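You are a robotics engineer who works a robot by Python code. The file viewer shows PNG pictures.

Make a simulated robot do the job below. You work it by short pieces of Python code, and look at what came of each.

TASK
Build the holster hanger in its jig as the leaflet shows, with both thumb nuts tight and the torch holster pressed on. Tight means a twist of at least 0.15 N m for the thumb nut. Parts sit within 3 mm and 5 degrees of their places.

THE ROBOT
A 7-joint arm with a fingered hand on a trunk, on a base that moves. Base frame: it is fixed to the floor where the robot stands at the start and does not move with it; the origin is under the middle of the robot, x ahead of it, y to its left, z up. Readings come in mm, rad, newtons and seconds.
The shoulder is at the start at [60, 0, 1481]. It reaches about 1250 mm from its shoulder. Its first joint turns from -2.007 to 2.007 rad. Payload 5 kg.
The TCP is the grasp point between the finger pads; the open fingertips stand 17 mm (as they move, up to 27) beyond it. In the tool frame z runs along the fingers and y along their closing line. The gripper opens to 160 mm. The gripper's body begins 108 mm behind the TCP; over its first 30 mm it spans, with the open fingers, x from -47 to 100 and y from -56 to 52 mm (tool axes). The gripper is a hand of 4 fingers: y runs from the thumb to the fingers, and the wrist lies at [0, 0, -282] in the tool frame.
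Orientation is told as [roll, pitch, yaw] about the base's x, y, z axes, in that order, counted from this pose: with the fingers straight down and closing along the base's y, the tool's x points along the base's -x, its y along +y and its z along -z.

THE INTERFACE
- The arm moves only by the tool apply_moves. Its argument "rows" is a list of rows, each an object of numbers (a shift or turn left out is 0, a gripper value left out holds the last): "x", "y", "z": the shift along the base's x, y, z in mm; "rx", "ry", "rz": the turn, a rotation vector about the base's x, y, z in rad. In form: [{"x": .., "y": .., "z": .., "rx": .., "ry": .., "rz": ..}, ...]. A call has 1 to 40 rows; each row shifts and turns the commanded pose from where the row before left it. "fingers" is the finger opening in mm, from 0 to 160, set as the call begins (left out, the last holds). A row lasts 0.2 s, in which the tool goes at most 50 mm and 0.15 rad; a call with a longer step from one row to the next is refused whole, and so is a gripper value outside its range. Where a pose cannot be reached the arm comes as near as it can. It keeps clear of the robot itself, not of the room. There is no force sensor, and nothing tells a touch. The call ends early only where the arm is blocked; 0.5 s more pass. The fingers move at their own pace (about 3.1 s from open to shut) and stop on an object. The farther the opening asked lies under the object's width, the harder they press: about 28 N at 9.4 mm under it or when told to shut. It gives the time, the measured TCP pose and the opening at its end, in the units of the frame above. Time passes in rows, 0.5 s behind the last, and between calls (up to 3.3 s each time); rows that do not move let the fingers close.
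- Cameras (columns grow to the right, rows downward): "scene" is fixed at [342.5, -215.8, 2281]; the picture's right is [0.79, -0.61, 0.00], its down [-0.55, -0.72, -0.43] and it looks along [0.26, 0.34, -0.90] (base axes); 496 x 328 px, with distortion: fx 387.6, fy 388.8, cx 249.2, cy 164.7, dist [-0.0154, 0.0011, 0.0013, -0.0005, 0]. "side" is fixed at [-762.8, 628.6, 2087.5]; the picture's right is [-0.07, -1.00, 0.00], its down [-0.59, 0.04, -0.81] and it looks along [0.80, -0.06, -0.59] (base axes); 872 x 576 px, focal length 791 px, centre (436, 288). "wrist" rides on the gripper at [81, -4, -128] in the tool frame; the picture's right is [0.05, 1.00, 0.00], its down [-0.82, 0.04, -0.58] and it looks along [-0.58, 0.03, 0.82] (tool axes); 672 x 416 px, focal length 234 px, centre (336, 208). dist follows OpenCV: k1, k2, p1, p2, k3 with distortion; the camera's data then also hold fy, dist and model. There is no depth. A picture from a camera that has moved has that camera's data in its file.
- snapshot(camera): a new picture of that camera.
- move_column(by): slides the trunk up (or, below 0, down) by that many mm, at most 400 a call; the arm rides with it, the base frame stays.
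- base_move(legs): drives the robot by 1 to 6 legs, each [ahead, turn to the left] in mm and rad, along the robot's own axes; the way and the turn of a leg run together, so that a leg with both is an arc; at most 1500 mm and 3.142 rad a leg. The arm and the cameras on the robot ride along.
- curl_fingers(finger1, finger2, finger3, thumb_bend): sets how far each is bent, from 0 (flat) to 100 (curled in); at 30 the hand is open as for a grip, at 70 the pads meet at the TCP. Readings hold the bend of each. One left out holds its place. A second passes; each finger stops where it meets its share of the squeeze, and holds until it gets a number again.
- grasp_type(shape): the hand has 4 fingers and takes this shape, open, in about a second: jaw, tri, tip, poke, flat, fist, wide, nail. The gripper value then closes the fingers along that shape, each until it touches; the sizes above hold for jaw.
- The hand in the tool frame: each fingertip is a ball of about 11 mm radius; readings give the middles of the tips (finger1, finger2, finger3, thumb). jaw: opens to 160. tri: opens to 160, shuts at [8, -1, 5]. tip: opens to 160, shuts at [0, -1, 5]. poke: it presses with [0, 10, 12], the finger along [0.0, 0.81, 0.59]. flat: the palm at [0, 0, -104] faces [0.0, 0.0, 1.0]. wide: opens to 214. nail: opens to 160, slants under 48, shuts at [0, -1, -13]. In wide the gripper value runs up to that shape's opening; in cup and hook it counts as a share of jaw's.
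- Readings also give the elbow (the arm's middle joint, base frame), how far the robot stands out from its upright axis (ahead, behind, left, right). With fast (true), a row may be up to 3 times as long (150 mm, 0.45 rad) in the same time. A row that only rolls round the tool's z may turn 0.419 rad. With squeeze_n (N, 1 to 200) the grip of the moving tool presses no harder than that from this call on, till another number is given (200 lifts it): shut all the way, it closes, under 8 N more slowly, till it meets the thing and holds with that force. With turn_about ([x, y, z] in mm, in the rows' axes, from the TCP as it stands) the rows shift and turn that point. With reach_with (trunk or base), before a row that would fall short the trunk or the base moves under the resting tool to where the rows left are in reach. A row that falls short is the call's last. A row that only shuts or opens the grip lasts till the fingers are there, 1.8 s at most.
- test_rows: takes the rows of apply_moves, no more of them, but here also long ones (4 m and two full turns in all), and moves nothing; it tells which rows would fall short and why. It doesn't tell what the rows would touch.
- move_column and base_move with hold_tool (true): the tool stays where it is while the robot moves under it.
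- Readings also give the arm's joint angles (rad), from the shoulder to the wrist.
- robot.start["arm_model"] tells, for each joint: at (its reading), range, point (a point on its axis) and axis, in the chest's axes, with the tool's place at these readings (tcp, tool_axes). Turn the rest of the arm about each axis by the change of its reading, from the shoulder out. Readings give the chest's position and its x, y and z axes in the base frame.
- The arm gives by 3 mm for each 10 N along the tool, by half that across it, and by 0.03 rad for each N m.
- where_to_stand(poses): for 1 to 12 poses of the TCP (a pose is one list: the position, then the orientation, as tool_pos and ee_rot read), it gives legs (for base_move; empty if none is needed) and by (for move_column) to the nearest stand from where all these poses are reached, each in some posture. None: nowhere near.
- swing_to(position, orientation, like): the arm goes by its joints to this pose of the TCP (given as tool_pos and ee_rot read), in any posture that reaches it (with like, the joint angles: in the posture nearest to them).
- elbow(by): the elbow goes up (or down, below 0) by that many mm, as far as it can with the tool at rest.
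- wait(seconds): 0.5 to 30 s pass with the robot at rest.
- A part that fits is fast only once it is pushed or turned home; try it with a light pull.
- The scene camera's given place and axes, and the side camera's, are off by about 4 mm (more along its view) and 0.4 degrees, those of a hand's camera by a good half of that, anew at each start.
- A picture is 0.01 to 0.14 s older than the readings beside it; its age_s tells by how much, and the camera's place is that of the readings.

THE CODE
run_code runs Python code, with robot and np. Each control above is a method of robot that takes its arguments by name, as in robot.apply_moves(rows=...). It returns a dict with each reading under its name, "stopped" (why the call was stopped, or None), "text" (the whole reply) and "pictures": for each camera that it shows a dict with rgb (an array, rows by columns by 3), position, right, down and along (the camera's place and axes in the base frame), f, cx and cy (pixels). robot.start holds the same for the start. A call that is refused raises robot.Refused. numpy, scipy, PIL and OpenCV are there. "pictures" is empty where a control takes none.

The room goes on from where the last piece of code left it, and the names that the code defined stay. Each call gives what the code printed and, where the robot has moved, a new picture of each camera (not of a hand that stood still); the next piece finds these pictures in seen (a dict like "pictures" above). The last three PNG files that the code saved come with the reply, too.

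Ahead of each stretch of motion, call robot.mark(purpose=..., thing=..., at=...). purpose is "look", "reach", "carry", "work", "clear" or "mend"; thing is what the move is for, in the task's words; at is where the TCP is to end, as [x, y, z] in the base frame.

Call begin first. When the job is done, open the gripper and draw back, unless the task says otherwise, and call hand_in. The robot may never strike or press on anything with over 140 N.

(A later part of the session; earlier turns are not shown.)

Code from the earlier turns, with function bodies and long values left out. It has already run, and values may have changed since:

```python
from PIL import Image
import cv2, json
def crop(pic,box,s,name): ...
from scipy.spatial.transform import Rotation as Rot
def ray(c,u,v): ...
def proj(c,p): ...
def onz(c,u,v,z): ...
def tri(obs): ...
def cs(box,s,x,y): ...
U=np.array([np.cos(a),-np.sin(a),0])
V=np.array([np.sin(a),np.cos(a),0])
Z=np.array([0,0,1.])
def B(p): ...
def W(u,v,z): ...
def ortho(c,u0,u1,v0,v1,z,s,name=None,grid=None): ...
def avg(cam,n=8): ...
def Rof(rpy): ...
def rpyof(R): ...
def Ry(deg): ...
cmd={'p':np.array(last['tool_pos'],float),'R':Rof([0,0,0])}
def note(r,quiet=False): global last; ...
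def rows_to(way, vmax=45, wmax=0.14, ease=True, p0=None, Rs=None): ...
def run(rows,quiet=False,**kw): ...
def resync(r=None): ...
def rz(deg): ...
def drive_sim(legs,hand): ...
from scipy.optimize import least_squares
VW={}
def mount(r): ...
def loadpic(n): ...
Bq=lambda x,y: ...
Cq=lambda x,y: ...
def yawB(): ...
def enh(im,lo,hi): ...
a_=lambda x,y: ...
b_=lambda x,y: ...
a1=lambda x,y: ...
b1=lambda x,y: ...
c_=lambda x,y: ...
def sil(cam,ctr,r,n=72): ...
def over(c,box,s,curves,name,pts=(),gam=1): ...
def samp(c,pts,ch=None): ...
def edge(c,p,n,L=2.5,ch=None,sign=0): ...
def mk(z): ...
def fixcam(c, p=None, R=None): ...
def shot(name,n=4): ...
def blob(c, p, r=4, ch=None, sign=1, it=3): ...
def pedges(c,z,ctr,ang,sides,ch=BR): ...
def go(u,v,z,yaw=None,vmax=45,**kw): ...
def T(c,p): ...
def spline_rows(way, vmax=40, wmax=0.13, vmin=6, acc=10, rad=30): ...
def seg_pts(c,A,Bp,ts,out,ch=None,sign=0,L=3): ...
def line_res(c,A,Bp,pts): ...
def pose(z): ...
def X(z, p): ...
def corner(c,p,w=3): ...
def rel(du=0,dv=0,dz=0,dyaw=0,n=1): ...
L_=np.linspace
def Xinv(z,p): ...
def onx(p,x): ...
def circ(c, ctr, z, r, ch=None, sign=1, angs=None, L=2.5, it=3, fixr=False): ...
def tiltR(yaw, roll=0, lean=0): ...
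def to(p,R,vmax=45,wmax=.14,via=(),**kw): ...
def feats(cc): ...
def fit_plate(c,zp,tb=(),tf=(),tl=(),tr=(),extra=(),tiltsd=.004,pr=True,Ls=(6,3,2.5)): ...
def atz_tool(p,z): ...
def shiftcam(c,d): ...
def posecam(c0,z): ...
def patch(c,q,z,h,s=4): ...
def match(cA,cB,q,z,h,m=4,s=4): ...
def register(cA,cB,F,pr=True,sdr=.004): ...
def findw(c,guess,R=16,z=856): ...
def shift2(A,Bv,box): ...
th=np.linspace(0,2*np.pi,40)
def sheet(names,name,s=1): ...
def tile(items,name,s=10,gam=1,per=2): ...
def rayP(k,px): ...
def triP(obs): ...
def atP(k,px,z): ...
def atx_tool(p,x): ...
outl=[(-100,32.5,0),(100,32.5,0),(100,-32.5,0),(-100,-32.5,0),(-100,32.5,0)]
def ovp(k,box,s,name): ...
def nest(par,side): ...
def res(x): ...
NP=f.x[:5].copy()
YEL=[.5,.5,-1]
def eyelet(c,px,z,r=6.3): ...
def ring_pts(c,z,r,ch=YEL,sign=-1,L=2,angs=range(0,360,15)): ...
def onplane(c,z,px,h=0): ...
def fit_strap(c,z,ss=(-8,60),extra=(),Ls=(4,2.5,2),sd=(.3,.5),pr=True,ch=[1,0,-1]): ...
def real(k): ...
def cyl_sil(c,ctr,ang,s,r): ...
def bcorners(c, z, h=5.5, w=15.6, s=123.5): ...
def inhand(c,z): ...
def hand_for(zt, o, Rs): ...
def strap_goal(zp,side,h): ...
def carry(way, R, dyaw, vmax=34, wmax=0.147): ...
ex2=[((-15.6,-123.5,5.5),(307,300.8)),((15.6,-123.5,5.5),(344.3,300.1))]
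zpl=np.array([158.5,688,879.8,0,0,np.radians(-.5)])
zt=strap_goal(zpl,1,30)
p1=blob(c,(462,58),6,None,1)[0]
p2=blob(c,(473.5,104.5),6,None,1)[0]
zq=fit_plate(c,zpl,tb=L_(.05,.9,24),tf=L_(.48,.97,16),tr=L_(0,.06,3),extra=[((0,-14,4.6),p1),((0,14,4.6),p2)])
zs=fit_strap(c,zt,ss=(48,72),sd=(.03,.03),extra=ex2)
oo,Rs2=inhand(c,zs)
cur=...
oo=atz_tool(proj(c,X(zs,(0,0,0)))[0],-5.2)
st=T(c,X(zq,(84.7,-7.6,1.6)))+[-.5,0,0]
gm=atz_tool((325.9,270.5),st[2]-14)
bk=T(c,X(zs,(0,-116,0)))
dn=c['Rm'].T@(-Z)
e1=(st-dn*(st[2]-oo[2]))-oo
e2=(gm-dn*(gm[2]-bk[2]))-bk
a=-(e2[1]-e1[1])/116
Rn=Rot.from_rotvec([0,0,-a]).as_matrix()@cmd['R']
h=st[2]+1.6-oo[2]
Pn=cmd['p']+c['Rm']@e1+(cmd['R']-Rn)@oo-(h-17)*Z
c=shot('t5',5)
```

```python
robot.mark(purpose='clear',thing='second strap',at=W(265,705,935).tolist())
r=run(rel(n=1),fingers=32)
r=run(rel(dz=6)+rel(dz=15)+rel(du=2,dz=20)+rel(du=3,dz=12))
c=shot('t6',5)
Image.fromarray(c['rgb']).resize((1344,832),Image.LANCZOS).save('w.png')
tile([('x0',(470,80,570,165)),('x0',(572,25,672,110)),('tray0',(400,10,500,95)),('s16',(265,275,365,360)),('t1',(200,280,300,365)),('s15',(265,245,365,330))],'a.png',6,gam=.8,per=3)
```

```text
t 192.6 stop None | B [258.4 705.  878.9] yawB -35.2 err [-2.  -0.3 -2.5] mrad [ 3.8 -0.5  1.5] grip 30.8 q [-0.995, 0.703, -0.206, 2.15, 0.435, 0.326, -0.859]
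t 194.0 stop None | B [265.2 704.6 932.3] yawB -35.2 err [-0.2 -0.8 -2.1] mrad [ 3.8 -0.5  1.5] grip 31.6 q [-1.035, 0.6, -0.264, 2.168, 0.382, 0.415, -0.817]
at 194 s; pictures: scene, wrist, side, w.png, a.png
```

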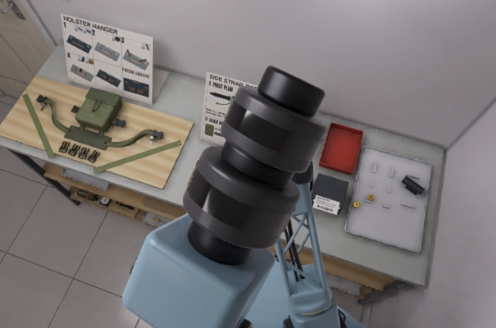

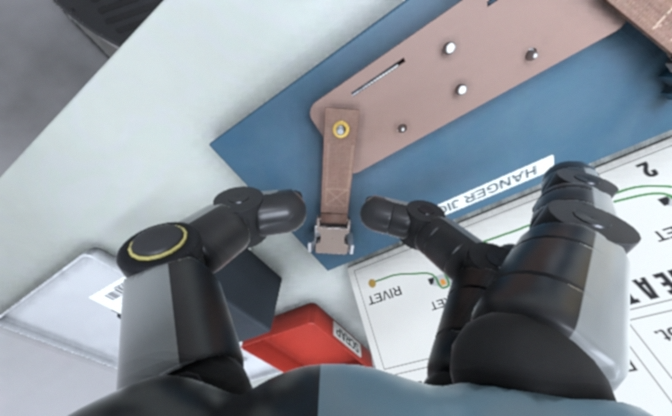

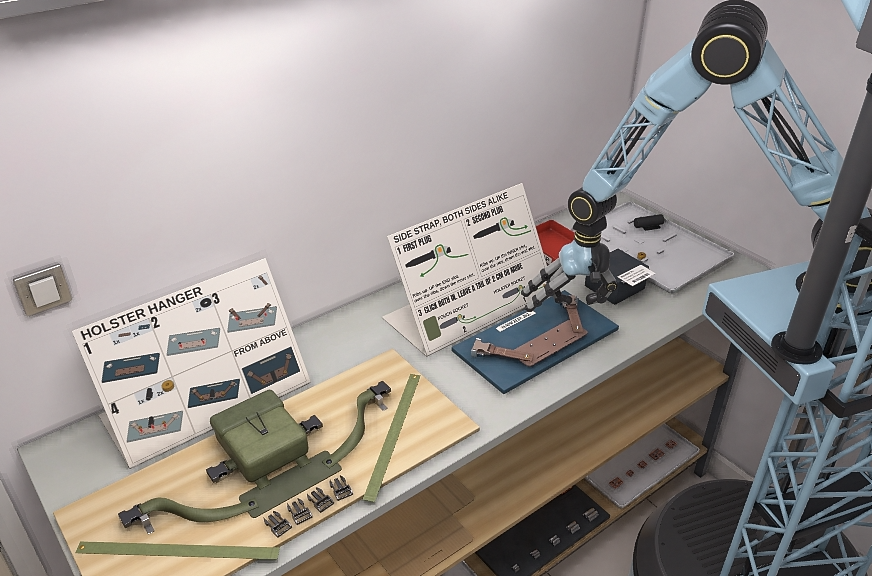

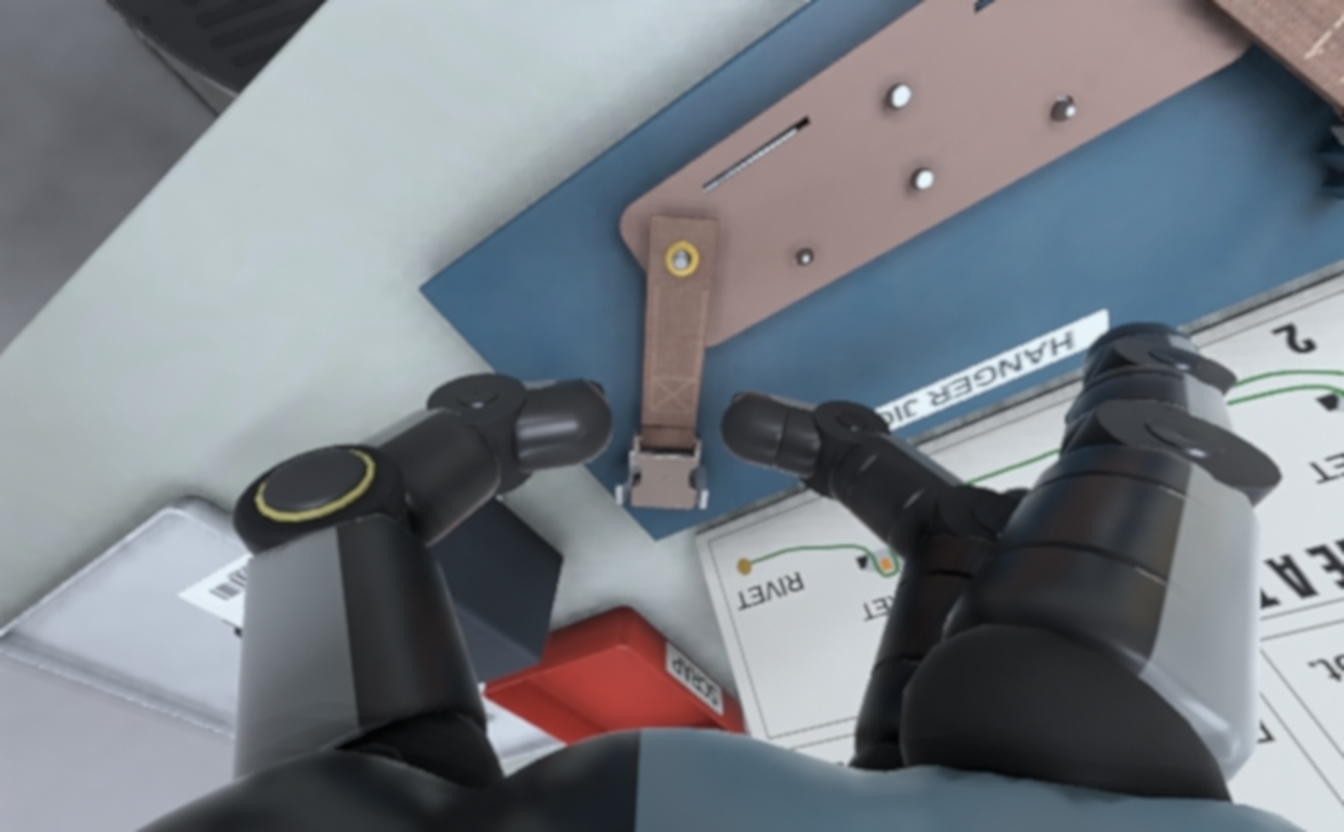

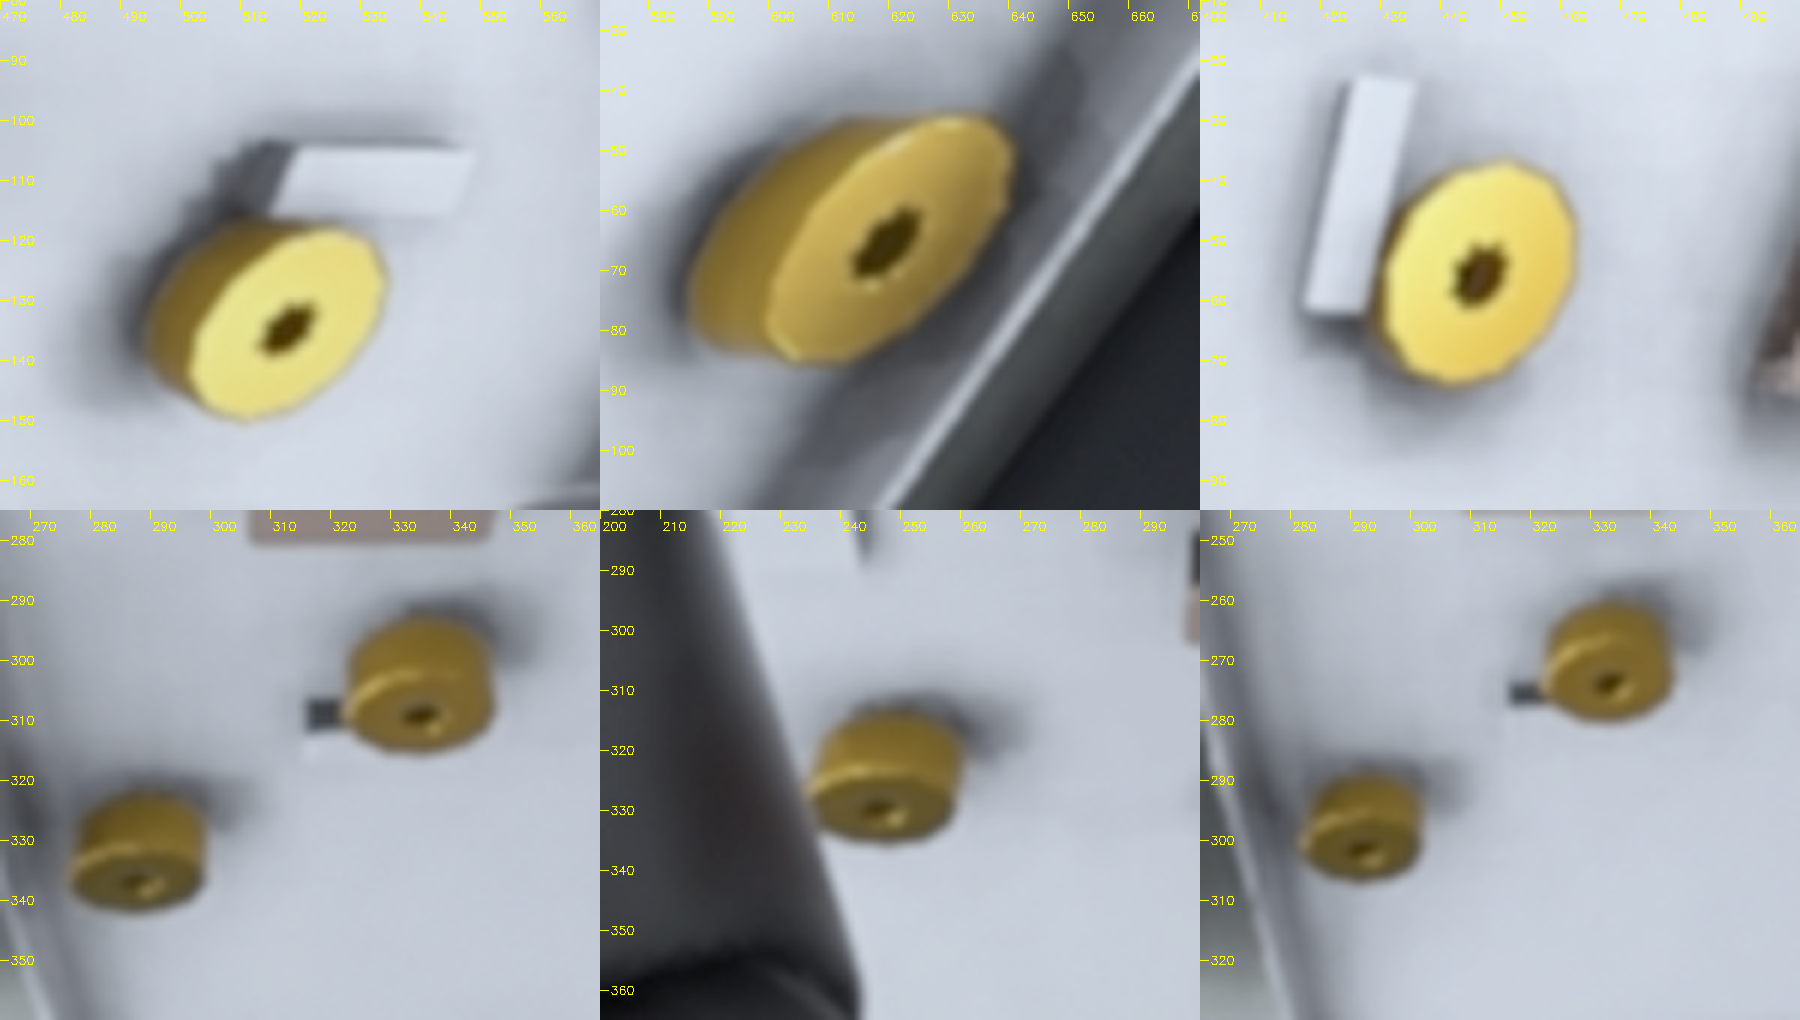

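```python
def hull_px(c,x):
    # x: u,v,ztop,r,h
    t=np.linspace(0,2*np.pi,48,endpoint=False); ring=np.c_[x[0]+x[3]*np.cos(t),x[1]+x[3]*np.sin(t)]
    P3=np.vstack([np.c_[ring,0*t+x[2]],np.c_[ring,0*t+x[2]-x[4]]])@np.stack([U,V,Z])
    q=proj(c,P3); return q[cv2.convexHull(q.astype(np.float32),returnPoints=False)[:,0]],q[:48]
def contour(c,px,R=30,ch=YEL,n=36):
    E=[]
    for a in np.linspace(0,2*np.pi,n,endpoint=False):
        d=np.array([np.cos(a),np.sin(a)]); s=np.arange(6,R,.25); v=samp(c,np.array(px)+s[:,None]*d,ch)
        thr=(np.percentile(v[:8],50)+np.percentile(v[-8:],50))/2
        thr=min(thr,np.percentile(v[-8:],50)+32)
        i=np.where(v>thr)[0]
        if len(i) and i[-1]<len(s)-3: E.append(edge(c,np.array(px)+s[i[-1]]*d,d,L=1.5,ch=ch,sign=-1)[0])
    return np.array(E)
def sd_hull(H,E): 
    Hc=H.astype(np.float32).reshape(-1,1,2); return np.array([cv2.pointPolygonTest(Hc,(float(e[0]),float(e[1])),True) for e in E])
def fit_nut(obs,x0,fix=None):
    Es=[(cc,contour(cc,p,R),h) for cc,p,R,h in obs]
    def res(x):
        o=[]
        for cc,E,h in Es:
            o+=list(sd_hull(hull_px(cc,x)[0],E)/.3)
            if h is not None: o+=list((proj(cc,W(*x[:3]))[0]-h)/.15)
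        if fix: o+=[(x[i]-v)/s for i,v,s in fix]
        return np.array(o)
    f=least_squares(res,x0,loss='soft_l1',diff_step=None,x_scale=1,jac=lambda x:np.stack([(res(x+.05*e)-res(x-.05*e))/.1 for e in np.eye(5)],1)); print(f.x.round(1),round(f.cost,1),len(f.fun)); return f.x
cx0=real('x0'); c16=real('s16'); c15=real('s15'); ct1=real('t1'); ct0=real('tray0')
for cc,p,R,h,x0 in [(cx0,(514,133),32,(517.7,134.7),[642,808,867,12,11]),(cx0,(614,65),40,(619.5,65.5),[592,764,867,12,11]),(c16,(335,304),20,(334.8,309.3),[642,808,867,12,11]),(c16,(288,332),20,(287.6,336.8),[592,764,867,12,11]),(c15,(333,270),20,(333,273.7),[642,808,867,12,11]),(c15,(292,298),20,(291.7,301.5),[592,764,867,12,11])]:
    fit_nut([(cc,p,R,h)],x0,fix=[(2,867,.05)])
sc=shiftcam(avg('scene',8),(-11.5,-10.5,0)); ortho(sc,540,880,640,1040,866,3,'a.png',grid=50)
```

```text
[642.5 810.5 867.   11.1   8.8] 19.1 39
[595.5 765.  867.   11.2   9.1] 20.1 39
[640.2 816.8 867.   10.6   8.3] 14.0 39
[593.7 772.1 867.   10.4   8.4] 16.1 39
[641.5 811.7 867.   10.8   7.8] 11.5 39
[594.2 766.1 867.   10.5   8.1] 13.7 39
at 194 s; pictures: a.png
```

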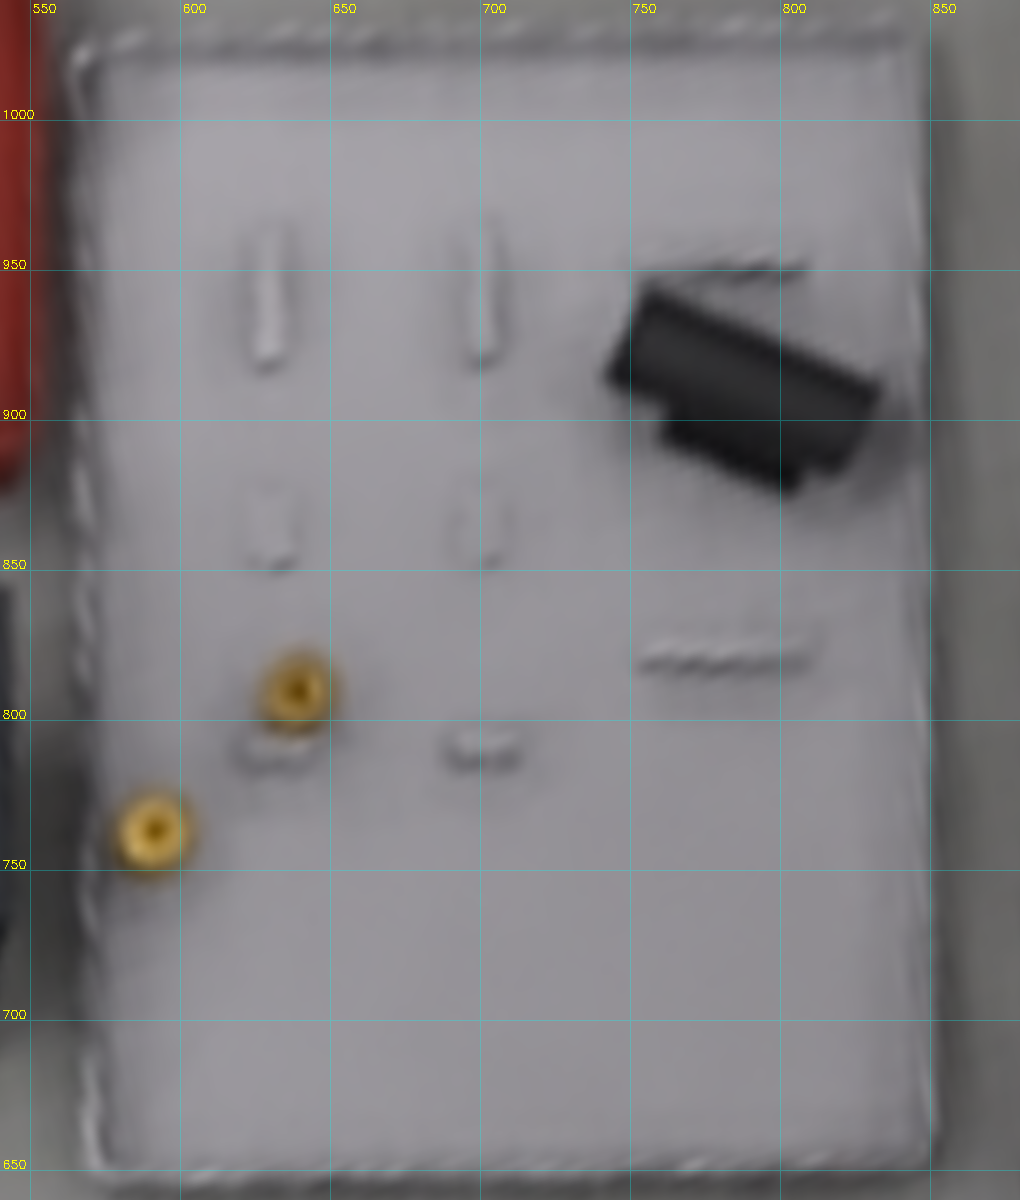

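```python
robot.mark(purpose='reach',thing='first thumb nut',at=W(639,808,874).tolist())
r=note(robot.grasp_type(shape='jaw'))
R=Ry(0); dy=-yawB()
rows=carry([(W(330,725,985),6),(W(470,765,1008),18),(W(600,797,990),30),(W(638,806,950),dy),(W(639,807,912),dy)],R,dy,vmax=32)
print(len(rows))
r=run(rows,fingers=38,squeeze_n=10); print(r['bend'],r['fingertips'])
c=shot('n0',5)
Image.fromarray(c['rgb']).resize((1344,832),Image.LANCZOS).save('w.png')
```

```text
t 194.9 stop None | B [264.8 704.7 931.9] yawB -35.2 err [-0.6 -0.7 -2.5] mrad [ 3.8 -0.5  1.5] grip 159.2 q [-1.035, 0.602, -0.265, 2.166, 0.382, 0.415, -0.817]
18
t 198.9 stop None | B [638.9 807.5 907.9] yawB -0.1 err [-0.1  0.5 -4.1] mrad [ 0.  2. -2.] grip 37.5 q [-0.213, 0.688, -0.134, 2.026, 0.206, 0.438, -1.97]
[61.0, 61.0, 61.0, 61.0] [[30.6, 28.6, 6.1], [0.1, 29.7, 6.4], [-30.3, 28.9, 5.6], [0.0, -30.1, 3.1]]
at 199 s; pictures: scene, wrist, side, w.png
```

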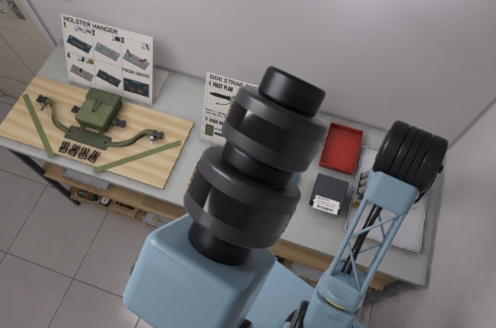

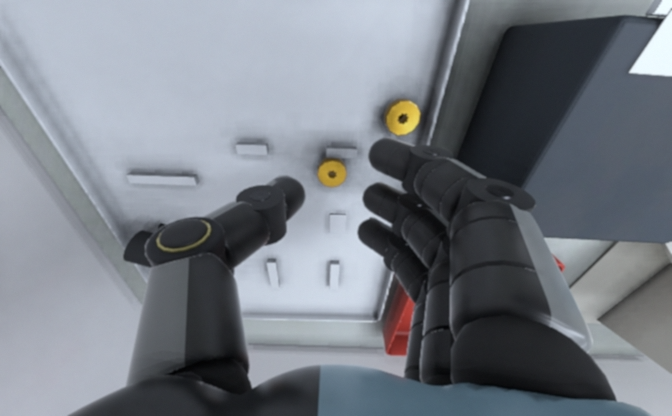

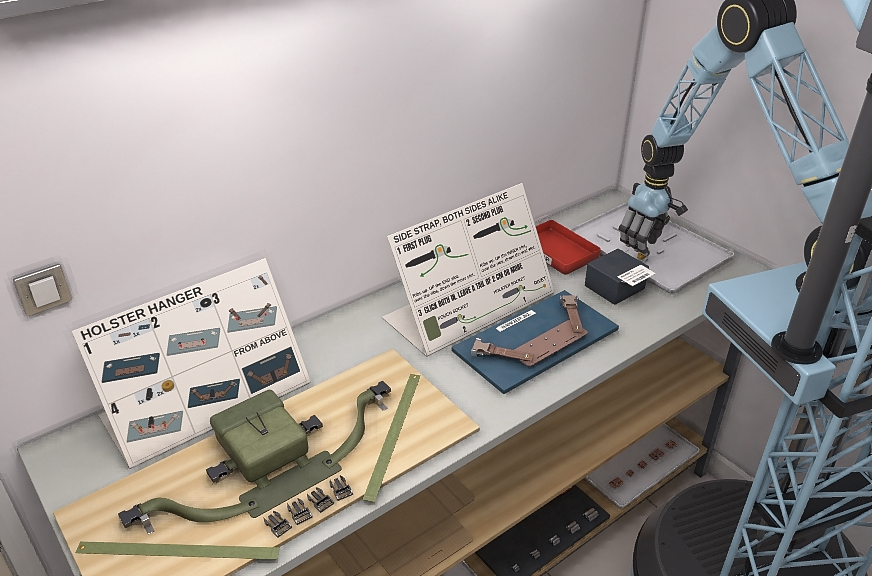

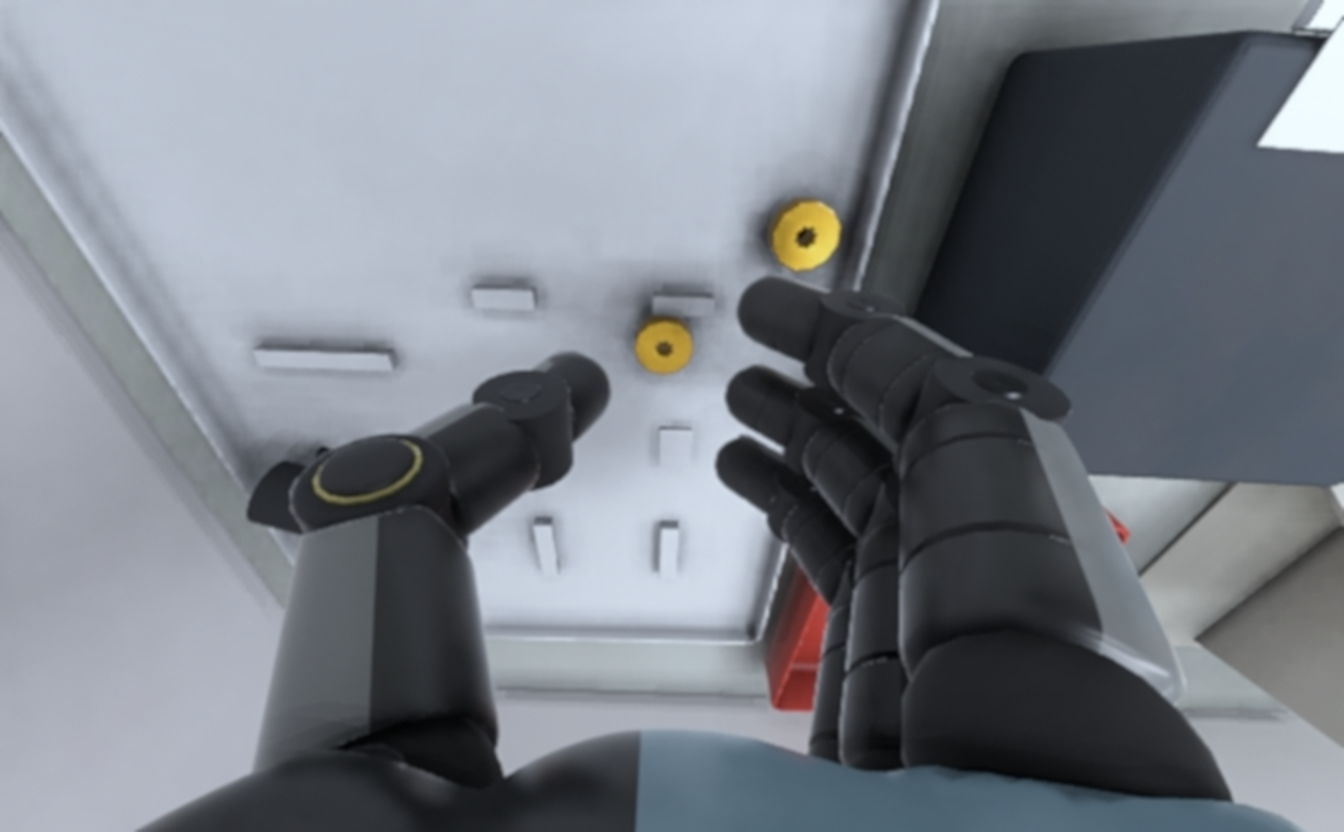

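```python
x1=fit_nut([(c,(332,173),22,(332.2,174.3))],[639,808,867,11,9],fix=[(3,11,.02),(4,9,.1)])
x2=fit_nut([(c,(402.5,118),26,(403,118.4))],[591,762,867,11,9],fix=[(3,11,.02),(4,9,.1)])
for z in (866,868): print(z,B(onz(c,332.2,174.3,z)),B(onz(c,403,118.4,z)))
ortho(c,560,680,740,840,864.5,9,'a.png',grid=10)
tile([('n0',(305,135,365,195))],'b.png',14,per=1)
```

```text
[640.2 812.1 866.3  11.    8.9] 32.6 40
[592.8 763.7 871.   11.    8.9] 32.6 40
866 [640.2 811.1 866. ] [592.  764.4 866. ]
868 [640.2 810.1 868. ] [592.6 763.9 868. ]
at 199 s; pictures: a.png, b.png
```

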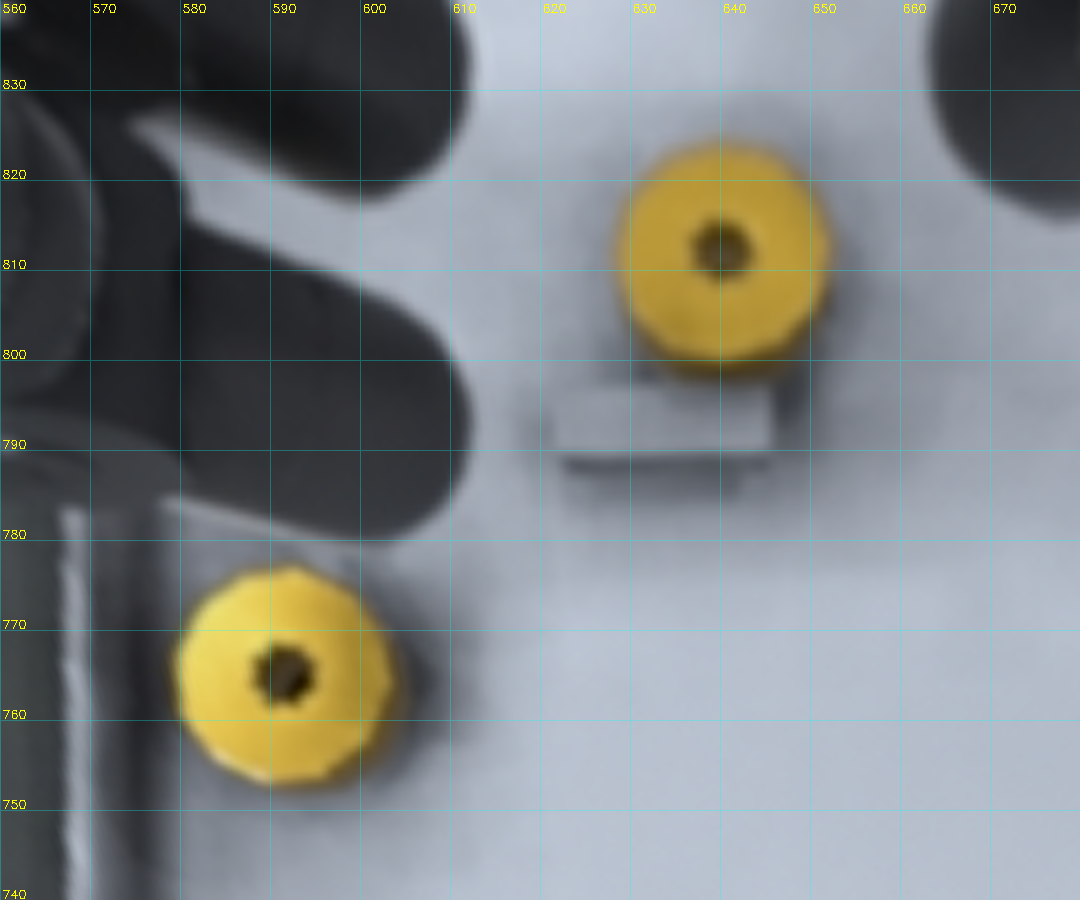

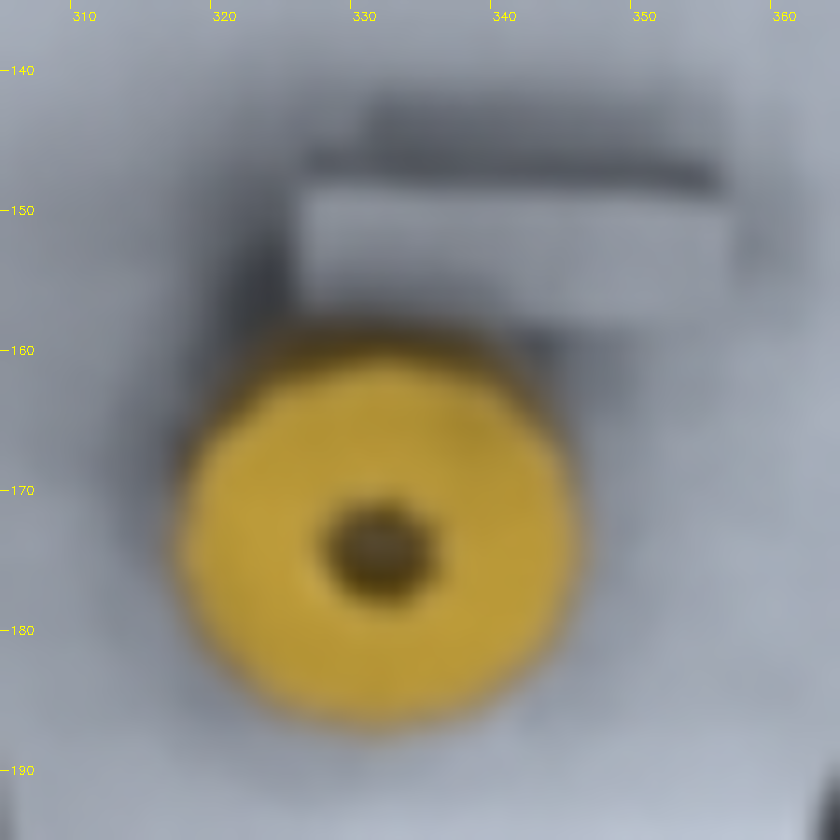

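```python
R=tiltR(3,3.2,0)
P=W(640.2,810.1,877.5)-R@np.array([0,-1.0,0])*[1,1,0]+R@np.array([0,0,-4.7])*[1,1,0]
print(B(P))
r=to(P,R,vmax=10); print(r['fingertips'])
c=shot('n1',5)
def nut_top(c,px,z,r=11.75): 
    return circ(c,B(onz(c,*px,z)),z,r,ch=YEL,sign=-1,L=2.5,angs=range(-20,201,10))
px=proj(c,W(640.2,810.1,868))[0]; print(px)
for z in (864,868): print(z,nut_top(c,px,z),nut_top(fixcam(VW['n0']),(332.2,174.3),z))
Image.fromarray(c['rgb']).resize((1344,832),Image.LANCZOS).save('w.png')
```

```text
[639.5 810.1 877.5]
t 200.4 stop None | B [639.  811.3 875.1] yawB 3.2 err [-0.5  1.2 -2.4] mrad [3.8 3.4 3.6] grip 37.5 q [-0.11, 0.75, -0.042, 2.0, 0.215, 0.414, -2.066]
[[30.6, 28.6, 6.1], [0.1, 29.7, 6.4], [-30.3, 28.9, 5.6], [0.0, -30.1, 3.1]]
[331.7 193.6]
864 (array([640.1, 812.2]), np.float64(11.85), 0.08) (array([640.4, 812.2]), np.float64(11.68), 0.08)
868 (array([640.5, 809.7]), np.float64(11.51), 0.08) (array([640.4, 810.2]), np.float64(11.41), 0.08)
at 200 s; pictures: scene, wrist, side, w.png
```

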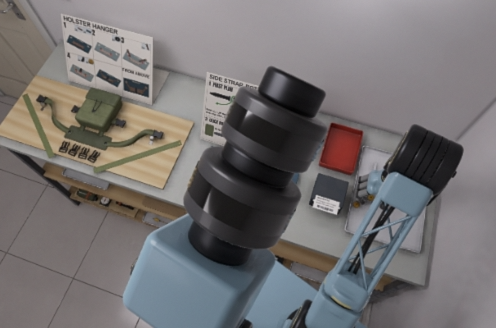

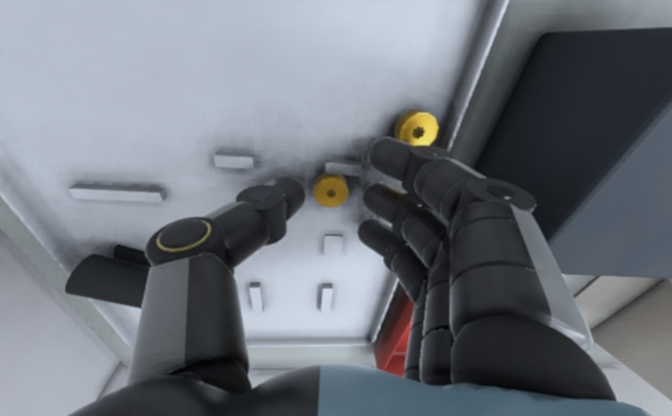

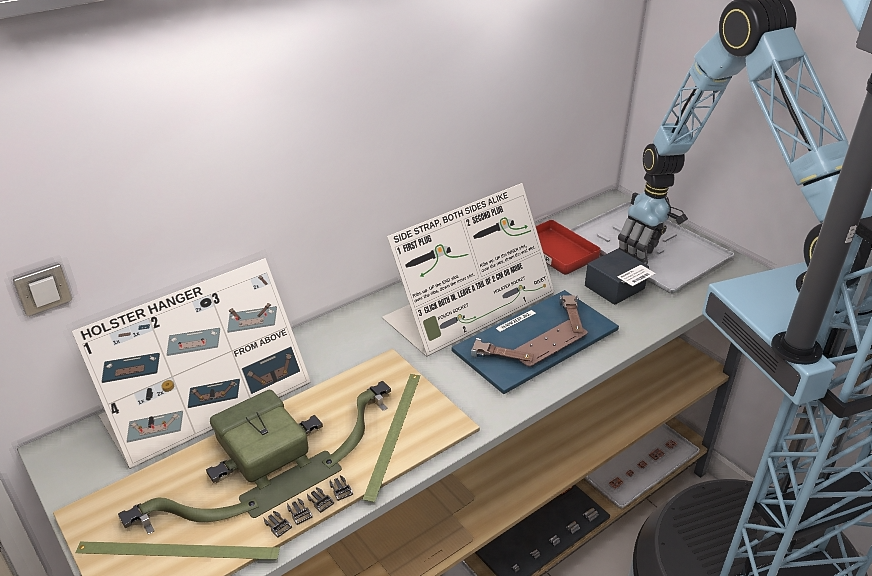

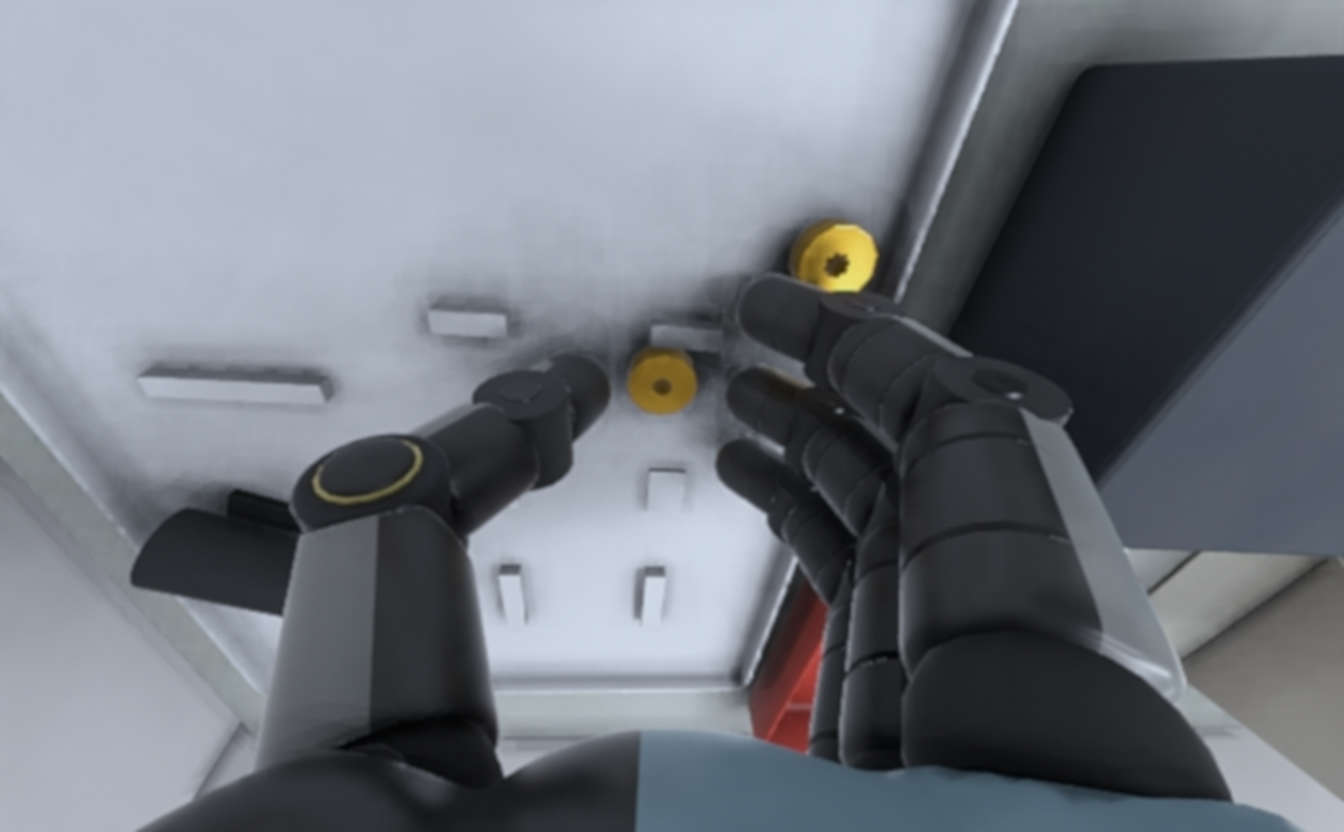

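```python
r=run(rel(du=.7,dv=-.2,dz=-3.6,n=2))
r=run(rel(n=1),fingers=15,squeeze_n=10); print(r['bend'],r['fingertips'])
c=shot('n2',4)
robot.mark(purpose='carry',thing='first thumb nut',at=W(74,679,900).tolist())
r=run(sum([rel(dz=d) for d in (1.5,3,5,7,8)],[])); print(r['bend'],r['fingertips'])
c=shot('n3',4)
tile([('n1',(280,140,400,250)),('n2',(280,140,400,250)),('n3',(280,140,400,250))],'a.png',5,gam=.7,per=3)
```

```text
t 201.1 stop None | B [640.5 809.6 874.9] yawB 3.0 err [ 0.3 -0.3  1. ] mrad [ 5.1 -1.6 -0.4] grip 37.7 q [-0.113, 0.754, -0.045, 2.002, 0.213, 0.407, -2.063]
t 202.6 stop None | B [638.4 809.  872.3] yawB 3.0 err [-1.8 -0.9 -1.6] mrad [4.9 1.4 0.6] grip 20.0 q [-0.108, 0.756, -0.04, 2.0, 0.215, 0.407, -2.066]
[68.0, 65.0, 68.0, 65.0] [[29.6, 14.8, 3.7], [0.4, 20.8, 5.7], [-30.6, 14.9, 4.1], [-0.3, -19.3, 2.2]]
t 204.1 stop None | B [639.9 809.8 896.2] yawB 3.0 err [-0.3 -0.1 -2.2] mrad [4.9 1.4 0.6] grip 15.6 q [-0.112, 0.714, -0.045, 2.005, 0.202, 0.443, -2.054]
[68.0, 67.0, 68.0, 66.0] [[29.8, 14.4, 5.8], [0.0, 16.7, 5.0], [-29.6, 16.0, 4.5], [-0.5, -17.9, 3.6]]
at 204 s; pictures: scene, wrist, side, a.png
```

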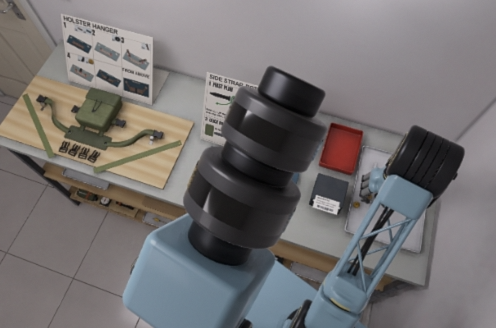

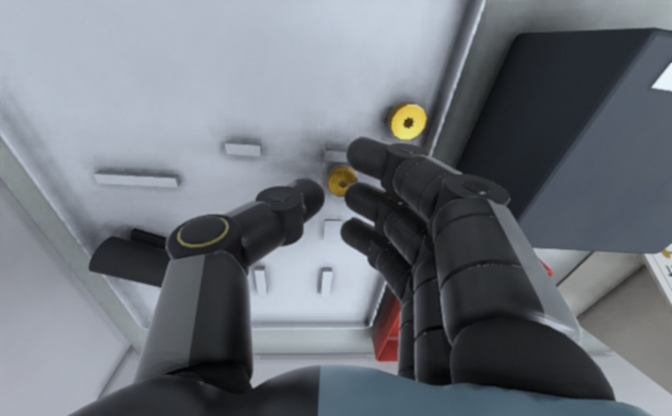

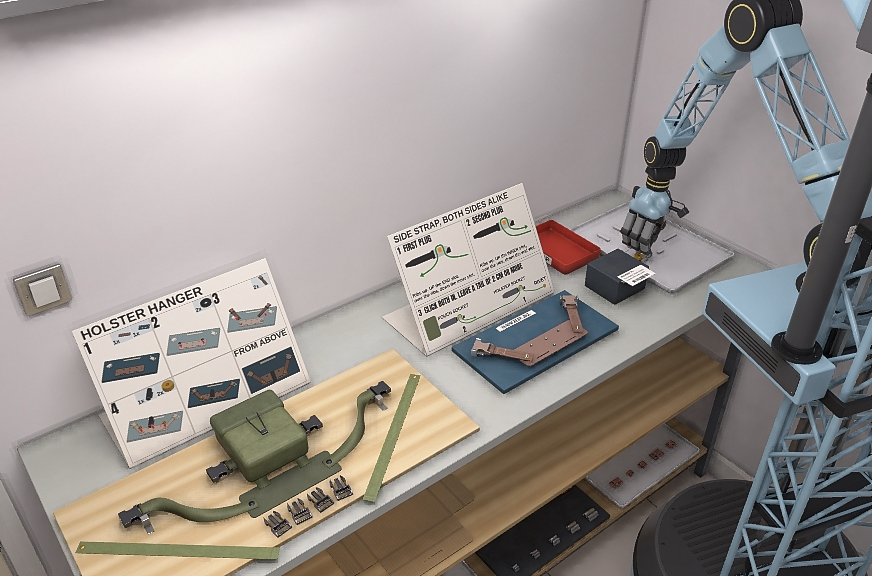

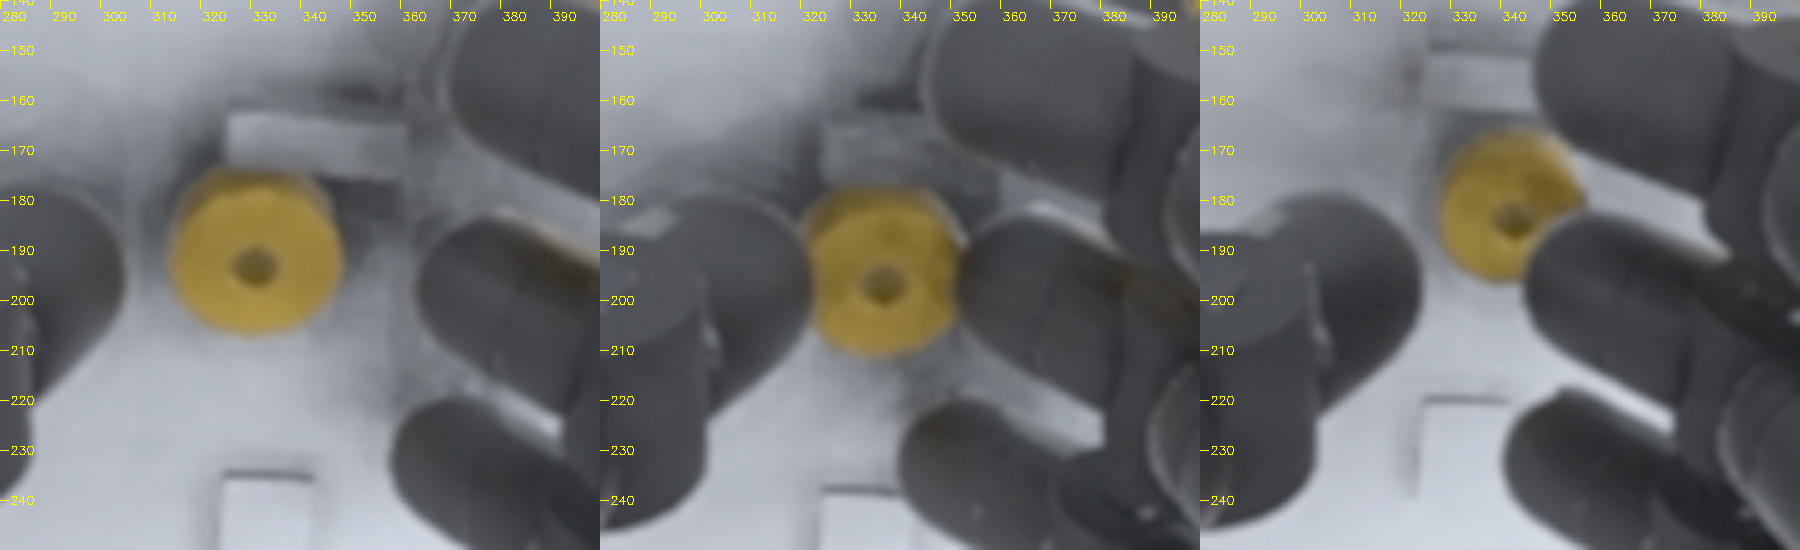

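```python
print(nut_top(c,(342,184),868))
robot.mark(purpose='mend',thing='first thumb nut',at=W(637,810,862).tolist())
# level the hand while rising, then roll about its own axis
r=to(W(652,810,922),Ry(-10),vmax=14)
def roll_rows(deg,d=np.zeros(3),wmax=.41,ease=True):
    a=np.radians(deg); n=max(1,int(np.ceil(abs(a)/wmax)))
    w=np.ones(n)
    if ease and n>2:
        w=np.r_[.4,.8,np.ones(max(n-2,1)),.8,.4]
        while abs(a)/w.sum()>wmax: w=np.insert(w,2,1.)
    w=w/w.sum(); ax_=-cmd['R'][:,2]
    return [dict(x=float(d[0]*k),y=float(d[1]*k),z=float(d[2]*k),rx=float(ax_[0]*a*k),ry=float(ax_[1]*a*k),rz=float(ax_[2]*a*k)) for k in w]
try:
    r=run(roll_rows(-170,W(18,0,6)))
except robot.Refused as e: print('refused',e)
```

```text
(array([633.6, 815. ]), np.float64(8.81), 0.59)
t 205.2 stop None | B [651.6 810.2 923.3] yawB -10.0 err [-0.4  0.2  1.3] mrad [ 1.3  1.8 -0.5] grip 15.3 q [-0.216, 0.674, -0.168, 2.012, 0.237, 0.471, -1.845]
refused row 3 steps farther than a row can; nothing moved
at 205 s; pictures: scene, wrist, side
```

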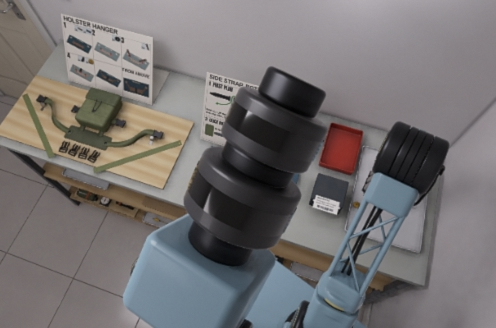

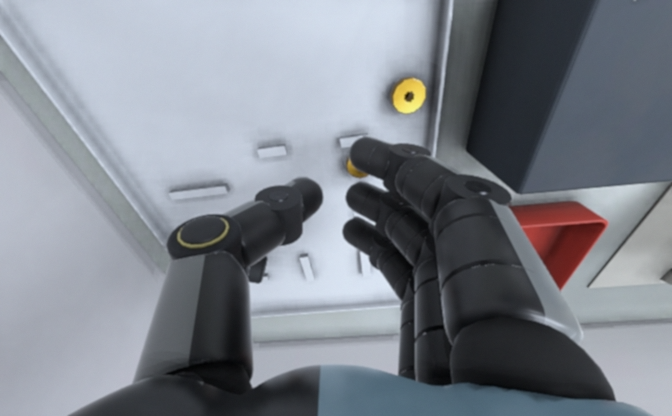

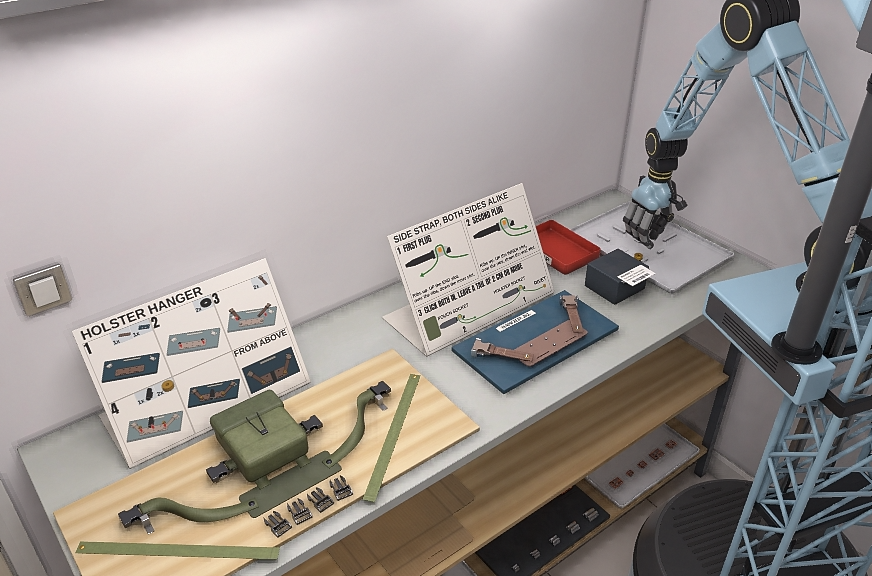

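```python
print([round(float(np.linalg.norm([x['rx'],x['ry'],x['rz']])),3) for x in roll_rows(-170,W(18,0,6))])
r=run(roll_rows(-120))
r=note(robot.grasp_type(shape='nail'))
R=Ry(-180); dy=-180-yawB()
n=18; w=np.sin(np.pi*(np.arange(n)+.5)/n); w/=w.sum(); wz=w*np.linspace(0,2,n); wz/=wz.sum()
d=W(637,810,895)-cmd['p']
rows=[dict(x=float(d[0]*a),y=float(d[1]*a),z=float(d[2]*b),rz=float(np.radians(dy)*a)) for a,b in zip(w,wz)]
r=run(rows,fingers=30,squeeze_n=8); print(r['bend'],r['fingertips'])
c=shot('n4',5)
Image.fromarray(c['rgb']).resize((1344,832),Image.LANCZOS).save('w.png')
```

```text
[0.141, 0.283, 0.353, 0.353, 0.353, 0.353, 0.353, 0.353, 0.283, 0.141]
t 207.5 stop None | B [652.2 810.5 920.6] yawB -129.9 err [ 0.2  0.5 -1.4] mrad [-0.5 -2.2  1.9] grip 15.3 q [-0.616, 0.798, -0.674, 2.011, 0.848, 0.637, -0.258]
t 208.4 stop None | B [652.  810.5 920.6] yawB -129.9 err [-0.   0.5 -1.4] mrad [ 0.2 -2.8  1.9] grip 159.8 q [-0.616, 0.798, -0.674, 2.012, 0.848, 0.635, -0.26]
t 212.3 stop None | B [636.  809.6 894.8] yawB -180.0 err [-1.  -0.4 -0.2] mrad [-6.  -1.  -0.4] grip 31.1 q [-0.735, 0.918, -0.801, 2.012, 1.059, 0.712, 0.487]
[2.0, 68.0, 1.0, 53.0] [[30.1, 122.3, -12.7], [0.4, 26.0, -12.0], [-30.3, 124.3, -13.9], [0.8, -28.7, -13.6]]
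at 212 s; pictures: scene, wrist, side, w.png
```

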